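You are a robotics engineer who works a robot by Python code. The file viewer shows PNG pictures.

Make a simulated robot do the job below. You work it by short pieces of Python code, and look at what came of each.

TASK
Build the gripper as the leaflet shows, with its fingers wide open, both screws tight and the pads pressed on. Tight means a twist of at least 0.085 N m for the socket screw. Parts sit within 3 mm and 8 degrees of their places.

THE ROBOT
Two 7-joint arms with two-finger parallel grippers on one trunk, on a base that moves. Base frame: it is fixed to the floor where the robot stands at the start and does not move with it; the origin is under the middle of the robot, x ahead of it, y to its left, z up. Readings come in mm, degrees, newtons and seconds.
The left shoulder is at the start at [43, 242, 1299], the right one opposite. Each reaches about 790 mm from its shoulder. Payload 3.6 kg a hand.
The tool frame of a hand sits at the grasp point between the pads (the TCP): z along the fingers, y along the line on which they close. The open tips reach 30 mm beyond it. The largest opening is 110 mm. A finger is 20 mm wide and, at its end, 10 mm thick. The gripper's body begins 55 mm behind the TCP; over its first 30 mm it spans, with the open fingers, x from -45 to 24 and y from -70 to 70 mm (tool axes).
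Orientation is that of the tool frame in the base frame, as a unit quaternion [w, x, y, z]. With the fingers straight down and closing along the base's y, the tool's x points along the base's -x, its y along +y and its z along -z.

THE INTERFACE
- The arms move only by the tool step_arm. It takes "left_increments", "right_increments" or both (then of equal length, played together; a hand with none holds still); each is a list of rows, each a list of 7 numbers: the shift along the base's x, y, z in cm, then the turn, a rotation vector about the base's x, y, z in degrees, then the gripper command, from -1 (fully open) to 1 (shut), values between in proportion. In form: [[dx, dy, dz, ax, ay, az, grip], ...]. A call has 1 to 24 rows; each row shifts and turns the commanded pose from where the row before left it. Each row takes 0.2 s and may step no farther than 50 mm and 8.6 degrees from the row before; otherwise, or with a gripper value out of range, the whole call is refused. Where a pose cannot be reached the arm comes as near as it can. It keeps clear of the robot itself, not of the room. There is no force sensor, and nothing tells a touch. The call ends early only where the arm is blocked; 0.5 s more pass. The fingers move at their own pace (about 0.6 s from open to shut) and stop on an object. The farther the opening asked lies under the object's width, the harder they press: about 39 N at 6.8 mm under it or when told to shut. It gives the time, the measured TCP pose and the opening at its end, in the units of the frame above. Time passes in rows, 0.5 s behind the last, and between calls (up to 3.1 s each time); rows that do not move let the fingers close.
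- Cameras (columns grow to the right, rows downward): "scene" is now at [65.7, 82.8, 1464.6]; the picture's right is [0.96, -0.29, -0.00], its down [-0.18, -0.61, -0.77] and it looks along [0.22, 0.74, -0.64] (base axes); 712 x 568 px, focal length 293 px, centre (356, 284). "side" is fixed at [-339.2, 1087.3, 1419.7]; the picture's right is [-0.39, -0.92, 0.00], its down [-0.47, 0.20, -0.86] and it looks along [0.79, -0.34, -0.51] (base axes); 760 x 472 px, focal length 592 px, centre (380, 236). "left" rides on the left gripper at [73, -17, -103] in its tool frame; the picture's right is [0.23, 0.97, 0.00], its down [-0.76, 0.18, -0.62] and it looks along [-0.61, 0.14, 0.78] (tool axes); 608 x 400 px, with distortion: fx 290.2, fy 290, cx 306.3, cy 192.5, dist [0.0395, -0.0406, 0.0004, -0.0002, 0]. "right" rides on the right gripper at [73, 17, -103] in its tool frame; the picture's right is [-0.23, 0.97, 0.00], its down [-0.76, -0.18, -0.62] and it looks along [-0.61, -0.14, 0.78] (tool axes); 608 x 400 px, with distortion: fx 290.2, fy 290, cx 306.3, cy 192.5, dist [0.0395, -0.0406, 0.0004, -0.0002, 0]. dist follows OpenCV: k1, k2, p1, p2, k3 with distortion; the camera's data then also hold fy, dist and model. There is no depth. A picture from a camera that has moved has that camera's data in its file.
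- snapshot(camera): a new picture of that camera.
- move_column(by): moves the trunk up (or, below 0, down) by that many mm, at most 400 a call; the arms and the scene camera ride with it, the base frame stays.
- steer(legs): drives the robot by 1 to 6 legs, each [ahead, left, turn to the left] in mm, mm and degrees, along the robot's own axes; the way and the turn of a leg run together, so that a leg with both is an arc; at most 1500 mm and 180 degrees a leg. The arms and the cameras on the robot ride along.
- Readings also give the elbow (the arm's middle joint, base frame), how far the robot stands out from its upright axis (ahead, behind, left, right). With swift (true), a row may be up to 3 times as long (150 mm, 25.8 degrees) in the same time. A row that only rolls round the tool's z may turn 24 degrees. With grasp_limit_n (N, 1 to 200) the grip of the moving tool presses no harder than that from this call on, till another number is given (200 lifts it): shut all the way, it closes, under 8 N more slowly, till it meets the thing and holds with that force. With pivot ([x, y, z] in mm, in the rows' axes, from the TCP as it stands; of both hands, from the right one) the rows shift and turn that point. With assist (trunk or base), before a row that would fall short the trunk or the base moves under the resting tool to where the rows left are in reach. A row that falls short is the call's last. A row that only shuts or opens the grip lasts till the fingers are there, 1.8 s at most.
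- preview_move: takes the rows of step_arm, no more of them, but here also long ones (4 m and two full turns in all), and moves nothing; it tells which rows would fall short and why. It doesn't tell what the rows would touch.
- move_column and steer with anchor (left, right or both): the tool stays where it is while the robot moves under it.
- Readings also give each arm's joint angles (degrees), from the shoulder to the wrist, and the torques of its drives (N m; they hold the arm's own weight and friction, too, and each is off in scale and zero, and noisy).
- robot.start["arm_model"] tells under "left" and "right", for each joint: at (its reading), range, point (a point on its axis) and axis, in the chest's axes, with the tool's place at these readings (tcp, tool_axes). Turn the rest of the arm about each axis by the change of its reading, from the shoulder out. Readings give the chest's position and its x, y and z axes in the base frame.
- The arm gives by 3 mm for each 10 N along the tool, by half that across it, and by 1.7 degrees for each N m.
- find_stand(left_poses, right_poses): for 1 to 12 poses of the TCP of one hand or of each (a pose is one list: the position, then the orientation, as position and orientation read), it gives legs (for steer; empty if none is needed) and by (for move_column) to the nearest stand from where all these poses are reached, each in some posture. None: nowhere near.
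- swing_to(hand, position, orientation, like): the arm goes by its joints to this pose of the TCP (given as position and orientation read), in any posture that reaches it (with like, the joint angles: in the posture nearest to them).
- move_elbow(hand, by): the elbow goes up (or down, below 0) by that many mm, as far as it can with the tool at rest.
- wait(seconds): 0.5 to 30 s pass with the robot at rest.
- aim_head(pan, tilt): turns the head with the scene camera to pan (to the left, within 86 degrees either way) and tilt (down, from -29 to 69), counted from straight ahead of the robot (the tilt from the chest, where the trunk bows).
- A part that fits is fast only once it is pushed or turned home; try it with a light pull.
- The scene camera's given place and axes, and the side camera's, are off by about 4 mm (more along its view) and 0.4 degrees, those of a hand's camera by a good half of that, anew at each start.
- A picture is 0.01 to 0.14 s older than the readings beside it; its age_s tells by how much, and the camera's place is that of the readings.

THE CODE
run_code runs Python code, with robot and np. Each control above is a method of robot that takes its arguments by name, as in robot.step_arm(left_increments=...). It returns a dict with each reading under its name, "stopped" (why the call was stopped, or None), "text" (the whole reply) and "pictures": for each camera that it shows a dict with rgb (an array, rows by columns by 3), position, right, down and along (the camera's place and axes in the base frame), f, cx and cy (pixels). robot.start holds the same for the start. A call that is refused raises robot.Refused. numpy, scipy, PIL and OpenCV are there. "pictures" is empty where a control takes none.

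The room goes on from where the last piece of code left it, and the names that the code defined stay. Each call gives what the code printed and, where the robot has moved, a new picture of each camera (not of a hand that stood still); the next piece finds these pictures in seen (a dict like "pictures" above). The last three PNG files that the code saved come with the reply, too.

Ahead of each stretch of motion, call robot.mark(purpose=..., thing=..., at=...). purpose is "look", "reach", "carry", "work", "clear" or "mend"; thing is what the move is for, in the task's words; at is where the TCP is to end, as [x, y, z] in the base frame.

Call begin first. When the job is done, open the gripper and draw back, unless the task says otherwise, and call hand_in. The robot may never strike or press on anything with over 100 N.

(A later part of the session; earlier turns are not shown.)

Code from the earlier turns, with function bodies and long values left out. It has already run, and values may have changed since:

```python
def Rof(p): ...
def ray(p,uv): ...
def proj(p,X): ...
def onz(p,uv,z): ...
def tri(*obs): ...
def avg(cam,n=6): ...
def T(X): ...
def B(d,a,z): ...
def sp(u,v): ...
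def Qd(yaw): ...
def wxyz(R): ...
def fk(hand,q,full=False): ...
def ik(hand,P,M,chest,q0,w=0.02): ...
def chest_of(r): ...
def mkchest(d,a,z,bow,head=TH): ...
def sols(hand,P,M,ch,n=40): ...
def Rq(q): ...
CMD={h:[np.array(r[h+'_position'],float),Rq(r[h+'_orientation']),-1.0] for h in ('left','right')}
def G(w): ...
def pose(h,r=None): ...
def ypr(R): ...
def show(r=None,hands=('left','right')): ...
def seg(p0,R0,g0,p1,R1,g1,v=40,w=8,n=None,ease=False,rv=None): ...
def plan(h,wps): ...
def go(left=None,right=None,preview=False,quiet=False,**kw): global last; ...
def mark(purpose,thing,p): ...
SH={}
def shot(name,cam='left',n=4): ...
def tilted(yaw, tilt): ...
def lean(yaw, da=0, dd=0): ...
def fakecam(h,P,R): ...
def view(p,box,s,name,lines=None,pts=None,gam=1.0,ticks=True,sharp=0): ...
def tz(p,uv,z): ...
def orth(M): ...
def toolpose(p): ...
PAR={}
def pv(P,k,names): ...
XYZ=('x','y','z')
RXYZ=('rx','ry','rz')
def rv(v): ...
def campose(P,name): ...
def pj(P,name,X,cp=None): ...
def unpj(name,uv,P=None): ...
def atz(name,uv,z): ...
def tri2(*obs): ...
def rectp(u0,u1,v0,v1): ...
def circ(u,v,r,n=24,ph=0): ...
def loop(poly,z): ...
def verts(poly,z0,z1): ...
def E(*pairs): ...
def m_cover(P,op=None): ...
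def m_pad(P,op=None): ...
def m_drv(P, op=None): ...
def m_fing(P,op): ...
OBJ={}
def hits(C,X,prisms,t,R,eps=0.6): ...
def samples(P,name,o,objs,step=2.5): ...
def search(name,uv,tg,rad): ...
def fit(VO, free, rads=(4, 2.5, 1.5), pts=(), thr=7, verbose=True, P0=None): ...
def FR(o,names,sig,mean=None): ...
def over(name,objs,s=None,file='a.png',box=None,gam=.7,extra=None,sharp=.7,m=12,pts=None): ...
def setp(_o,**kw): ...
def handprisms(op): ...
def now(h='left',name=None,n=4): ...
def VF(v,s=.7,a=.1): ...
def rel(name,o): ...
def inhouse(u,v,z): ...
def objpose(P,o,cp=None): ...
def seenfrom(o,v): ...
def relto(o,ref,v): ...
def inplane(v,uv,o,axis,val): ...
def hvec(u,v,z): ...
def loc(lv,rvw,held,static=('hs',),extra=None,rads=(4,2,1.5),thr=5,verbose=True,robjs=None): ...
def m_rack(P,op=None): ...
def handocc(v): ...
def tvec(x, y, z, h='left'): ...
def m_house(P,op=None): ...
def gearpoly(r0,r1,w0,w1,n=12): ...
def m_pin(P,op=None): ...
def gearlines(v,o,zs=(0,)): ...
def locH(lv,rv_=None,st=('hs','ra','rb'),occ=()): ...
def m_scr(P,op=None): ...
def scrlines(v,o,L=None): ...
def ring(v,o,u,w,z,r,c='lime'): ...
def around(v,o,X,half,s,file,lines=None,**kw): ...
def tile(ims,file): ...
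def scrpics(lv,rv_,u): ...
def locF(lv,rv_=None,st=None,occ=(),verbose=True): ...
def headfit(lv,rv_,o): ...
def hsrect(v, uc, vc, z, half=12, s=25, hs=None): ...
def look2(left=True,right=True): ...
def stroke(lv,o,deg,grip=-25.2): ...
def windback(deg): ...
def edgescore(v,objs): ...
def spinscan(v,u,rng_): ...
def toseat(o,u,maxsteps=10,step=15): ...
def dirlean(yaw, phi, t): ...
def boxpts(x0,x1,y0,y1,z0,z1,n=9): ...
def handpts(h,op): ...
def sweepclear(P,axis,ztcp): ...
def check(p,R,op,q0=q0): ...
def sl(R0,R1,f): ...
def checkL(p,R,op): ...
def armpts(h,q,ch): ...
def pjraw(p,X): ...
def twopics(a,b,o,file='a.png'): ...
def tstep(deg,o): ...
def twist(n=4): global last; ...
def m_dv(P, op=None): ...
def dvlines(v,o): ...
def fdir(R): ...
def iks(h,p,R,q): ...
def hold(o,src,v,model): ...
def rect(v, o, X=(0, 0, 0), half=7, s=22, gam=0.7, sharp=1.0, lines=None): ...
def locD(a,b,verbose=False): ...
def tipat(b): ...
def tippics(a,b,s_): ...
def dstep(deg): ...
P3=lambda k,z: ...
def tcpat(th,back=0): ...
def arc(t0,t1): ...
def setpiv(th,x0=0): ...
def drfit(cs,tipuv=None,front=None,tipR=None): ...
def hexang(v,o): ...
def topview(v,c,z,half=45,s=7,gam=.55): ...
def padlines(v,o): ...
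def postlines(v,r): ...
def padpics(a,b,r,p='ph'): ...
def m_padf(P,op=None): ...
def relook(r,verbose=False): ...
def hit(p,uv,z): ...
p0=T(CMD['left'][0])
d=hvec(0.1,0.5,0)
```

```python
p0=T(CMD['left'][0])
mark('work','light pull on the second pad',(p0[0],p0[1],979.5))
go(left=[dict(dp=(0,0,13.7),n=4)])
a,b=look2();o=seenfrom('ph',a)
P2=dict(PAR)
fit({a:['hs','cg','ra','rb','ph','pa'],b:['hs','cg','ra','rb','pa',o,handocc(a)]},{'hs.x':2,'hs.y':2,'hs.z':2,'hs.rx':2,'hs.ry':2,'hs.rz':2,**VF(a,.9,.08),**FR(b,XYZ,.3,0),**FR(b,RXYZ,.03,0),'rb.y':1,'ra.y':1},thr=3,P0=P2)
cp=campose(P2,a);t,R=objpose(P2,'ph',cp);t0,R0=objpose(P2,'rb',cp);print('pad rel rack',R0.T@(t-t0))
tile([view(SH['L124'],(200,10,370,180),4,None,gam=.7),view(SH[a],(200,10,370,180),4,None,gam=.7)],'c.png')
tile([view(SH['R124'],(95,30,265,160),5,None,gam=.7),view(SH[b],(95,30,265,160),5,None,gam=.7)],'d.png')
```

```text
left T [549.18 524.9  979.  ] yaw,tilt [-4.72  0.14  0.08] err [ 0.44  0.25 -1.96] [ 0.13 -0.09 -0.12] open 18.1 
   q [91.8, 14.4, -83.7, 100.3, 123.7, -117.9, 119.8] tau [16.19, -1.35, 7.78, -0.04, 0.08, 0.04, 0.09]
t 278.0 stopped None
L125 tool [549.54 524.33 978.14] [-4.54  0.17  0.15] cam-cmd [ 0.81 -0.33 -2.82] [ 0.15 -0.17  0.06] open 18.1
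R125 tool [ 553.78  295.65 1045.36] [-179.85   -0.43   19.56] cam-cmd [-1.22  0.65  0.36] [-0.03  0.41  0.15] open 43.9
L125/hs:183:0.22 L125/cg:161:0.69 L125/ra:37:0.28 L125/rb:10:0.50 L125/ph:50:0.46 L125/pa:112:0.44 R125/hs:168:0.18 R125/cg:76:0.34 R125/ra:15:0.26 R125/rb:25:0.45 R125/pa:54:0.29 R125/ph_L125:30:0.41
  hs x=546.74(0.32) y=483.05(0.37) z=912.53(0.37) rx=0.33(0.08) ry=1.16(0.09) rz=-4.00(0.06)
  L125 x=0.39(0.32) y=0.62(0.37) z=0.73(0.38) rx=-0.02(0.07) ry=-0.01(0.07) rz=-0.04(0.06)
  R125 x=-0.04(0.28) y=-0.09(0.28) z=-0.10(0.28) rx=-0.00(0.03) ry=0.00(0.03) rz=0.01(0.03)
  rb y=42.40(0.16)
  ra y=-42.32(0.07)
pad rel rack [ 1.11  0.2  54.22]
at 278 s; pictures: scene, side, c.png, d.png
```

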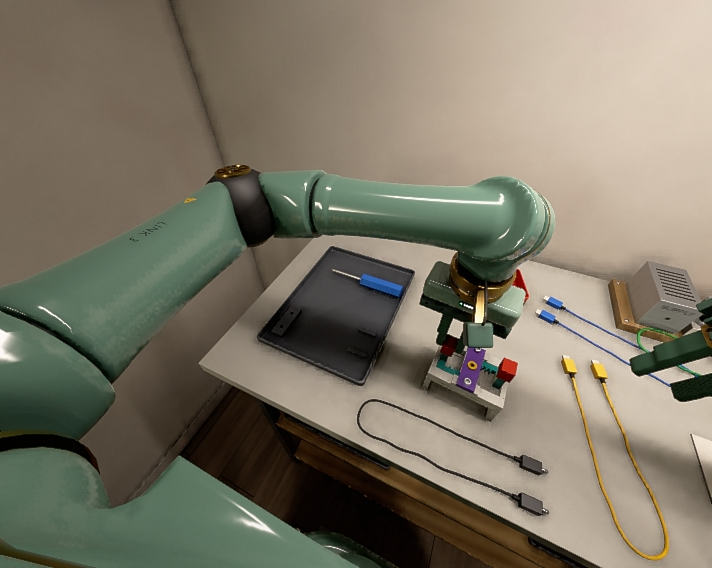

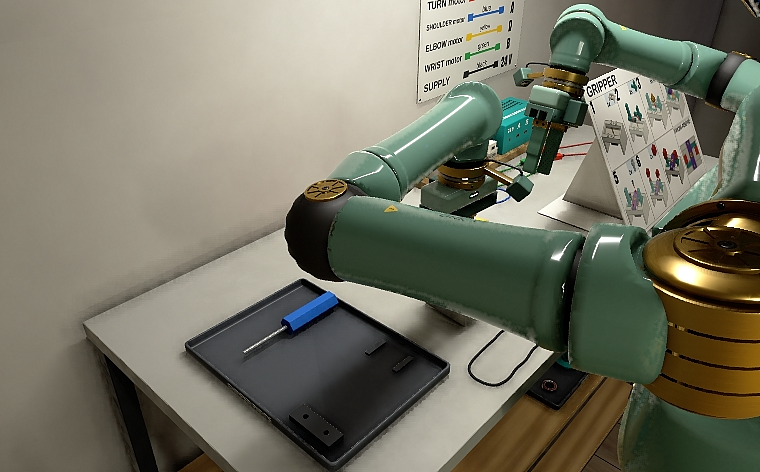

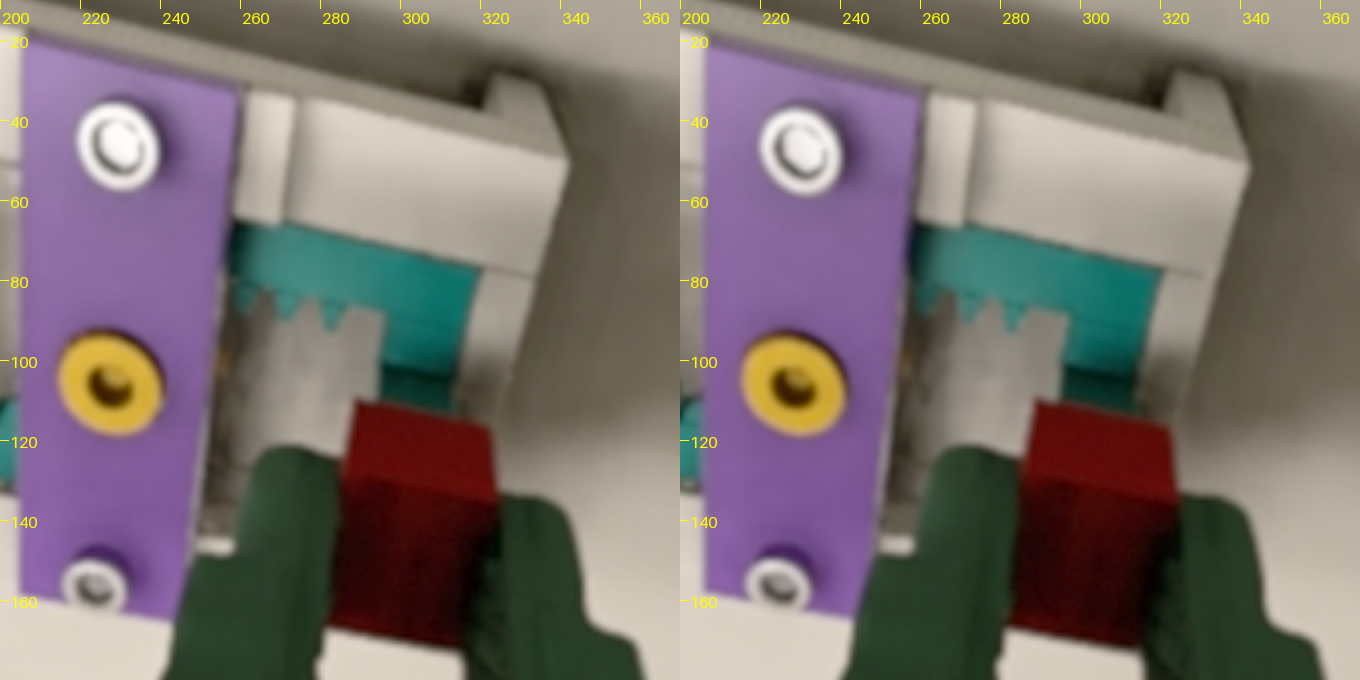

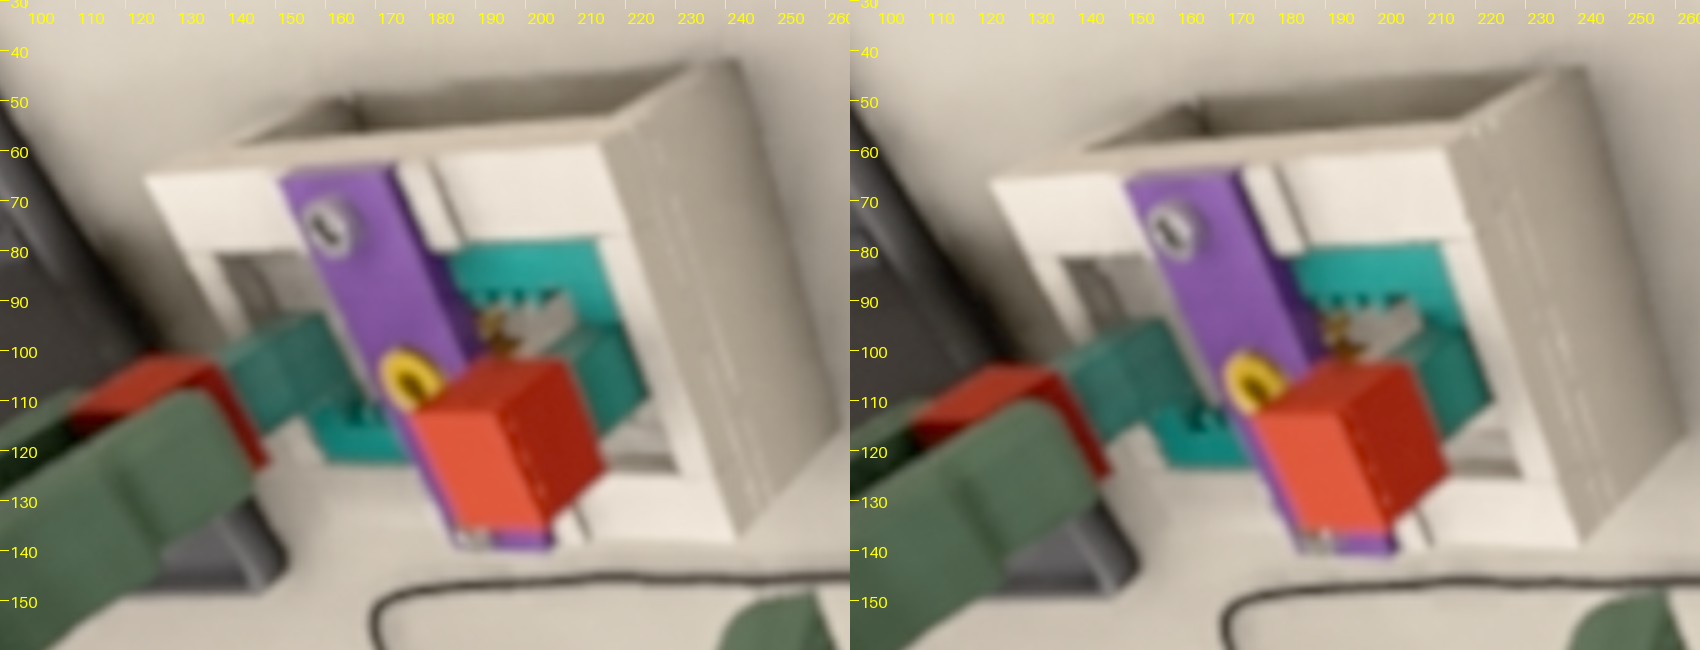

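```python
OBJ['pb']=(m_padf,'rb');setp('pb',x=0,y=0,z=53.9)
mark('clear','second pad',(520,575,1070))
go(left=[dict(dp=(0,0,-4.9),n=1),dict(n=1),dict(g=G(32),n=1),dict(dp=(0,0,34),n=2),dict(p=(520,575,1070),g=-1,n=4)])
a,b=look2()
obs=['hs','cg','ra','rb','pa','pb']
fit({a:obs,b:obs+[handocc(a)]},{'hs.x':2,'hs.y':2,'hs.rz':2,**VF(a,.9,.08),**VF(b,.9,.08),'rb.y':1,'ra.y':1,'pa.z':1,'pb.z':1,'pa.rz':2,'pb.rz':2,'cg.z':1},thr=3)
tile([over(a,obs,file=None,s=5),over(b,obs,file=None,s=5)],'a.png')
```

```text
left T [ 521.72  574.17 1069.2 ] yaw,tilt [-4.6   0.03 -0.36] err [ 1.72 -0.83 -0.8 ] [-0.32 -0.17 -0.  ] open 109.9 
   q [105.1, 24.0, -81.3, 111.0, 141.2, -121.3, 124.6] tau [14.51, -0.28, 6.81, -1.85, 0.08, -0.1, 0.04]
t 280.5 stopped None
L126 tool [ 521.5   573.62 1069.8 ] [-4.75 -0.03 -0.31] cam-cmd [ 1.5  -1.38 -0.2 ] [-0.31  0.03 -0.15] open 109.9
R126 tool [ 553.87  295.44 1045.  ] [-179.87   -0.45   19.59] cam-cmd [-1.13  0.44  0.  ] [-0.01  0.43  0.13] open 43.9
L126/hs:151:0.22 L126/cg:118:0.72 L126/ra:22:0.32 L126/rb:4:0.34 L126/pa:66:0.40 L126/pb:57:0.38 R126/hs:170:0.16 R126/cg:75:0.26 R126/ra:14:0.32 R126/rb:26:0.38 R126/pa:52:0.26 R126/pb:47:0.26
  hs x=546.30(0.63) y=482.52(0.62) rz=-4.11(0.07)
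  L126 x=0.27(0.63) y=0.20(0.63) z=-0.15(0.29) rx=-0.03(0.07) ry=0.02(0.07) rz=0.02(0.07)
  R126 x=-0.18(0.63) y=-0.31(0.63) z=-0.15(0.38) rx=-0.06(0.06) ry=-0.02(0.07) rz=-0.01(0.07)
  rb y=42.26(0.11)
  ra y=-42.29(0.10)
  pa z=54.31(0.14) rz=-0.30(0.66)
  pb z=54.19(0.16) rz=0.32(0.63)
  cg z=7.71(0.12)
at 281 s; pictures: scene, left, side, a.png
```

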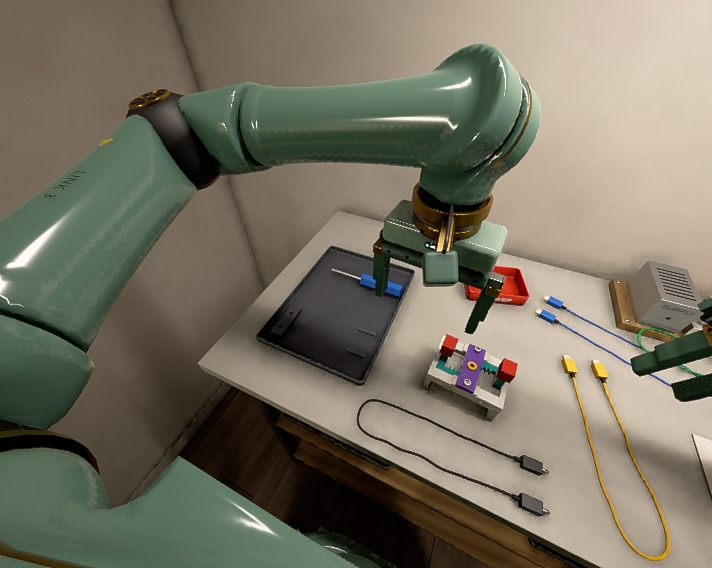

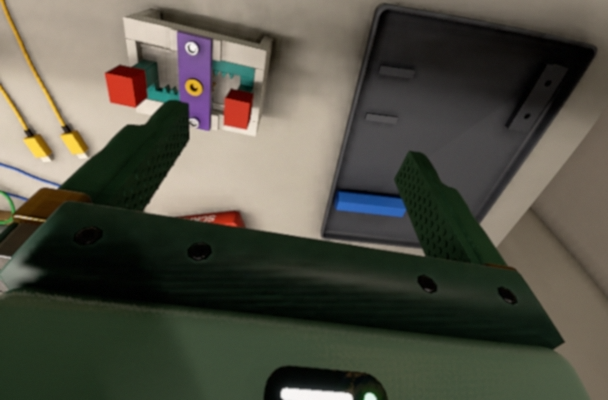

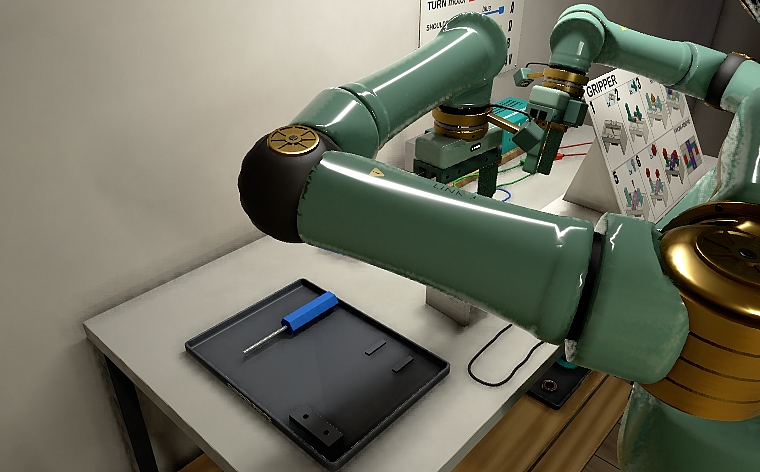

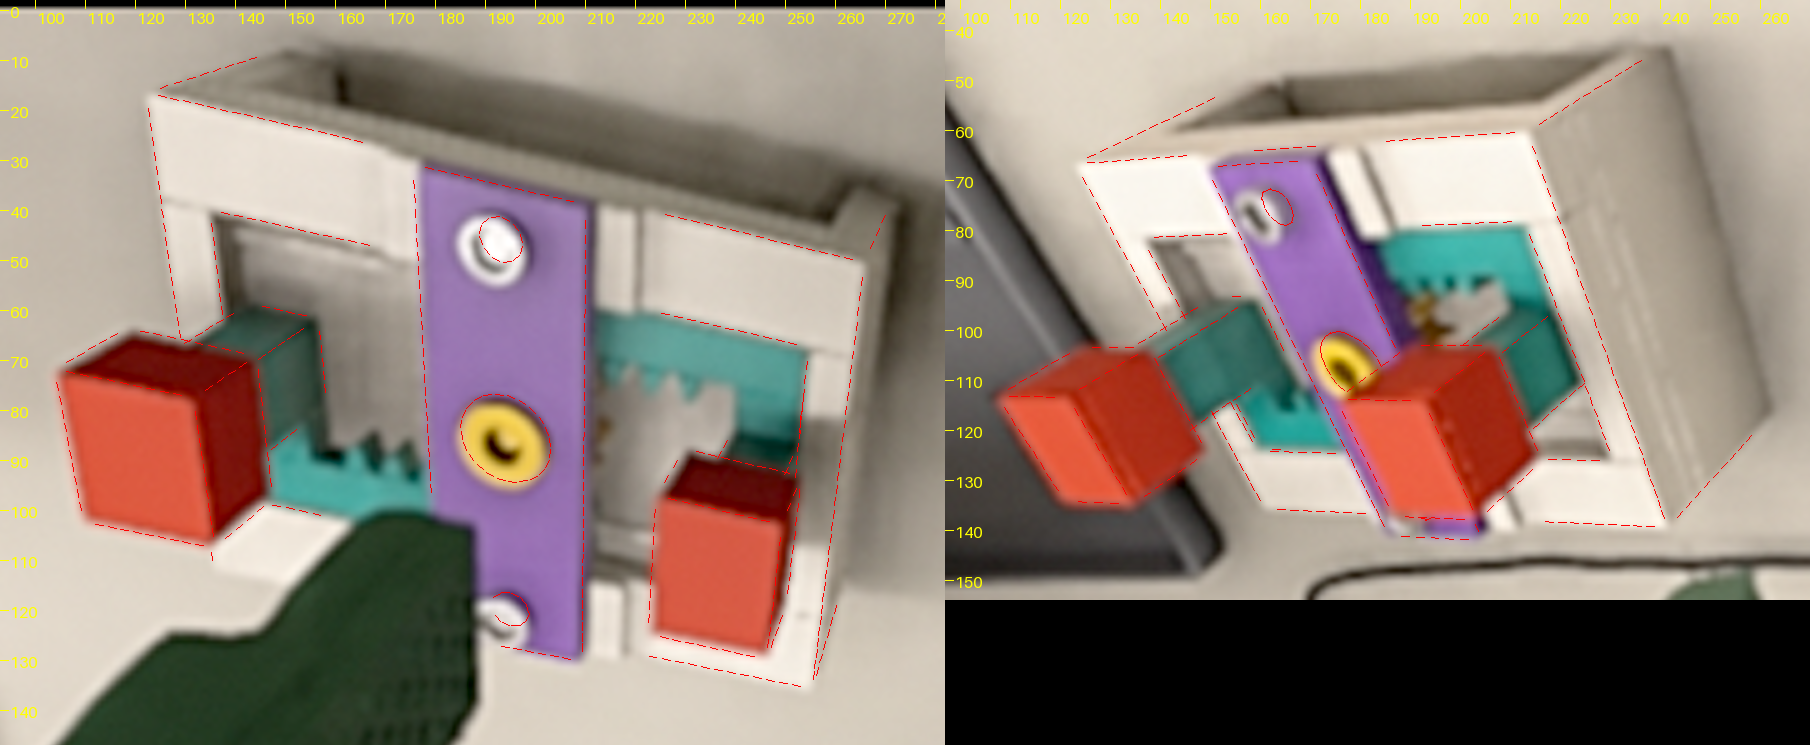

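```python
s0=robot.start['pictures']['side'];s1=robot.snapshot(camera='side')['pictures']['side']
tile([view(s0,(150,60,720,472),1.7,None,ticks=False),view(s1,(150,60,720,472),1.7,None,ticks=False)],'c.png')
print([k for k in SH if not (k[0] in 'LR' and k[1:].isdigit())])
import glob;print(sorted(glob.glob('*.png')))
```

```text
['C3', 'S0', 'L6b', 'S87', 'C87', 'S88', 'L102b', 'R102b']
['a.png', 'b.png', 'c.png', 'd.png', 'e.png']
at 281 s; pictures: c.png
```

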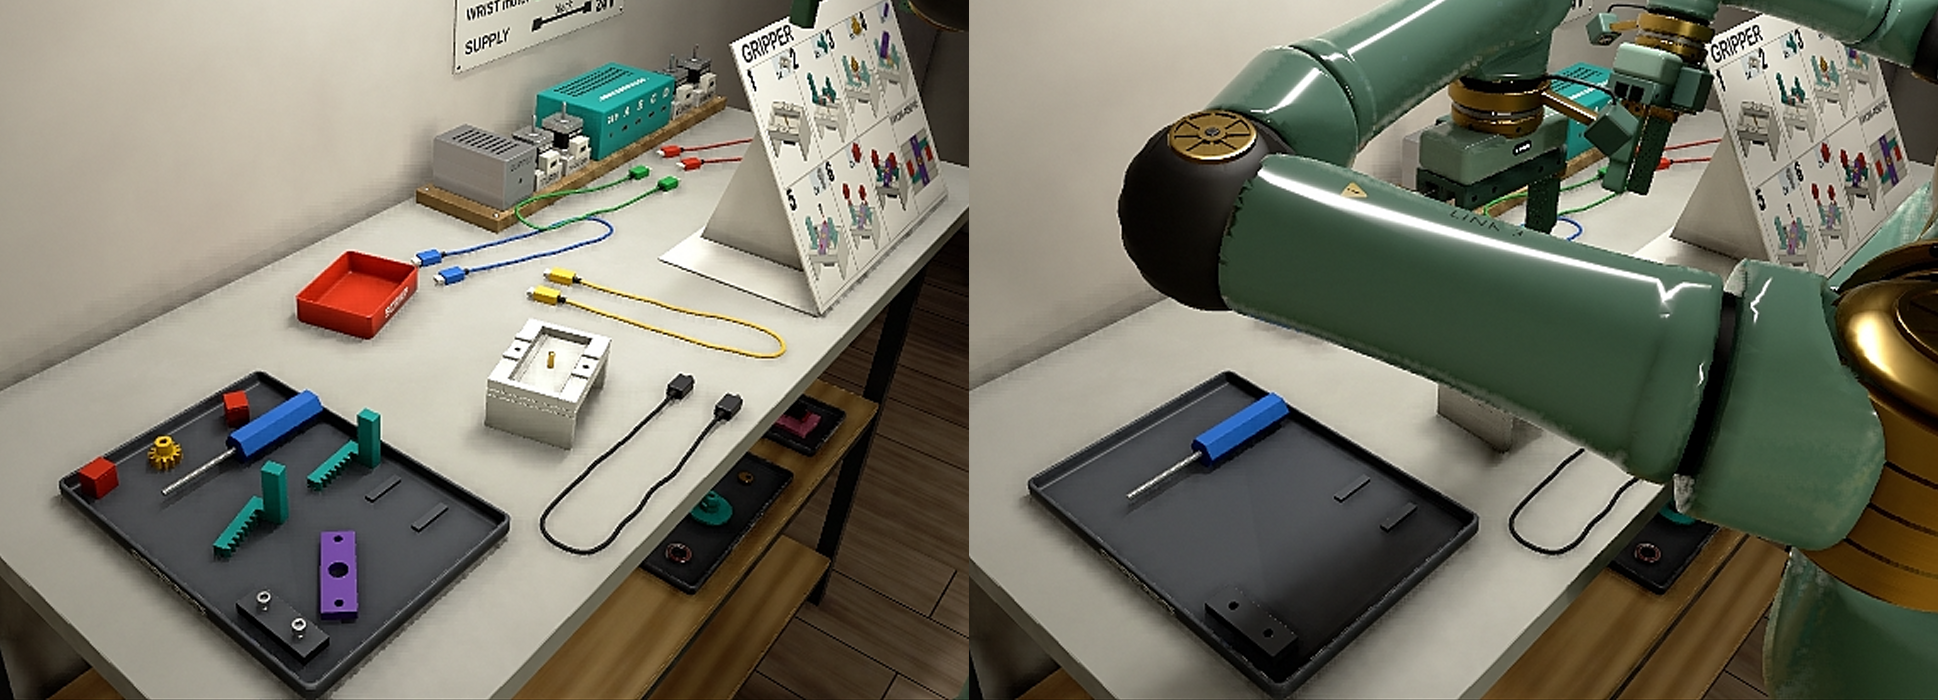

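```python
print({k:round(v,2) for k,v in PAR.items() if k.startswith(('sa.','sb.','cg.','sc.','scr'))})
P2=dict(PAR)
obs=['hs','cg','sa','sb','pa','~ra','~rb']
fit({'L124':obs+['~ph'],'L122':obs+['~ph'],'L126':obs+['~pb'],'R126':obs+['~pb']},{'sa.z':1,'sb.z':1,'sa.x':.3,'sa.y':.3,'sb.x':.3,'sb.y':.3,**VF('L124',.9,.08),**VF('L122',.9,.08),**VF('L126',.9,.08),**VF('R126',.9,.08)},thr=3,P0=P2)
sc=robot.snapshot(camera='scene')['pictures']['scene']
tile([view(sc,(410,320,530,430),6,None,gam=.8,sharp=.6),view(SH['L124'],(180,20,290,175),660/155,None,gam=1.2,sharp=.6)],'a.png')
```

```text
{'cg.x': np.float64(-0.33), 'cg.y': np.float64(0.06), 'cg.z': np.float64(7.71), 'cg.rz': np.float64(0.17), 'cg.rx': np.float64(-0.53), 'cg.ry': np.float64(0.15), 'screw.r': 5.0, 'screw.h': 6.0, 'screw.rs': 2.9, 'screw.L': 12.0, 'screw.af': 5.0, 'sa.x': 32.0, 'sa.y': 0.0, 'sa.z': 13.9, 'sb.x': -31.95, 'sb.y': 0.0, 'sb.z': 13.85}
L124/hs:180:0.19 L124/cg:133:0.82 L124/sa:16:0.44 L124/sb:20:1.14 L124/pa:115:0.60 L122/hs:167:0.22 L122/cg:138:0.67 L122/sa:18:0.43 L122/sb:20:1.15 L122/pa:104:0.59 L126/hs:150:0.23 L126/cg:96:0.65 L126/sa:9:0.24 L126/sb:20:0.21 L126/pa:66:0.35 R126/hs:169:0.17 R126/cg:63:0.20 R126/sa:20:0.35 R126/sb:10:1.62 R126/pa:51:0.26
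  sa z=13.62(0.18) x=32.02(0.12) y=-0.10(0.10)
  sb z=12.58(0.41) x=-31.71(0.13) y=-0.30(0.12)
  L124 x=-0.01(0.08) y=0.78(0.08) z=0.53(0.10) rx=-0.05(0.06) ry=-0.03(0.06) rz=0.01(0.04)
  L122 x=-0.31(0.10) y=-0.86(0.09) z=1.12(0.12) rx=-0.06(0.06) ry=-0.03(0.07) rz=0.05(0.04)
  L126 x=0.22(0.22) y=0.22(0.20) z=-0.23(0.25) rx=-0.04(0.07) ry=0.01(0.07) rz=0.04(0.05)
  R126 x=-0.09(0.25) y=-0.33(0.25) z=-0.17(0.34) rx=-0.05(0.06) ry=-0.03(0.07) rz=0.02(0.06)
at 281 s; pictures: a.png
```

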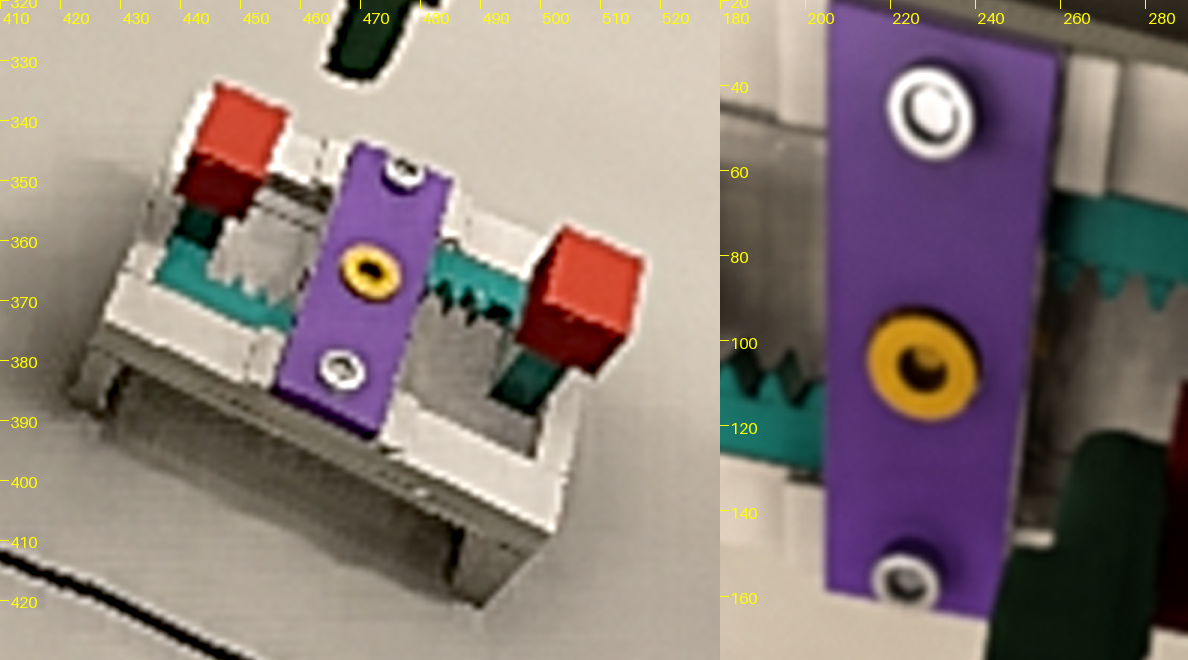

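Request:
hand_in()

```text
Handed in.
```

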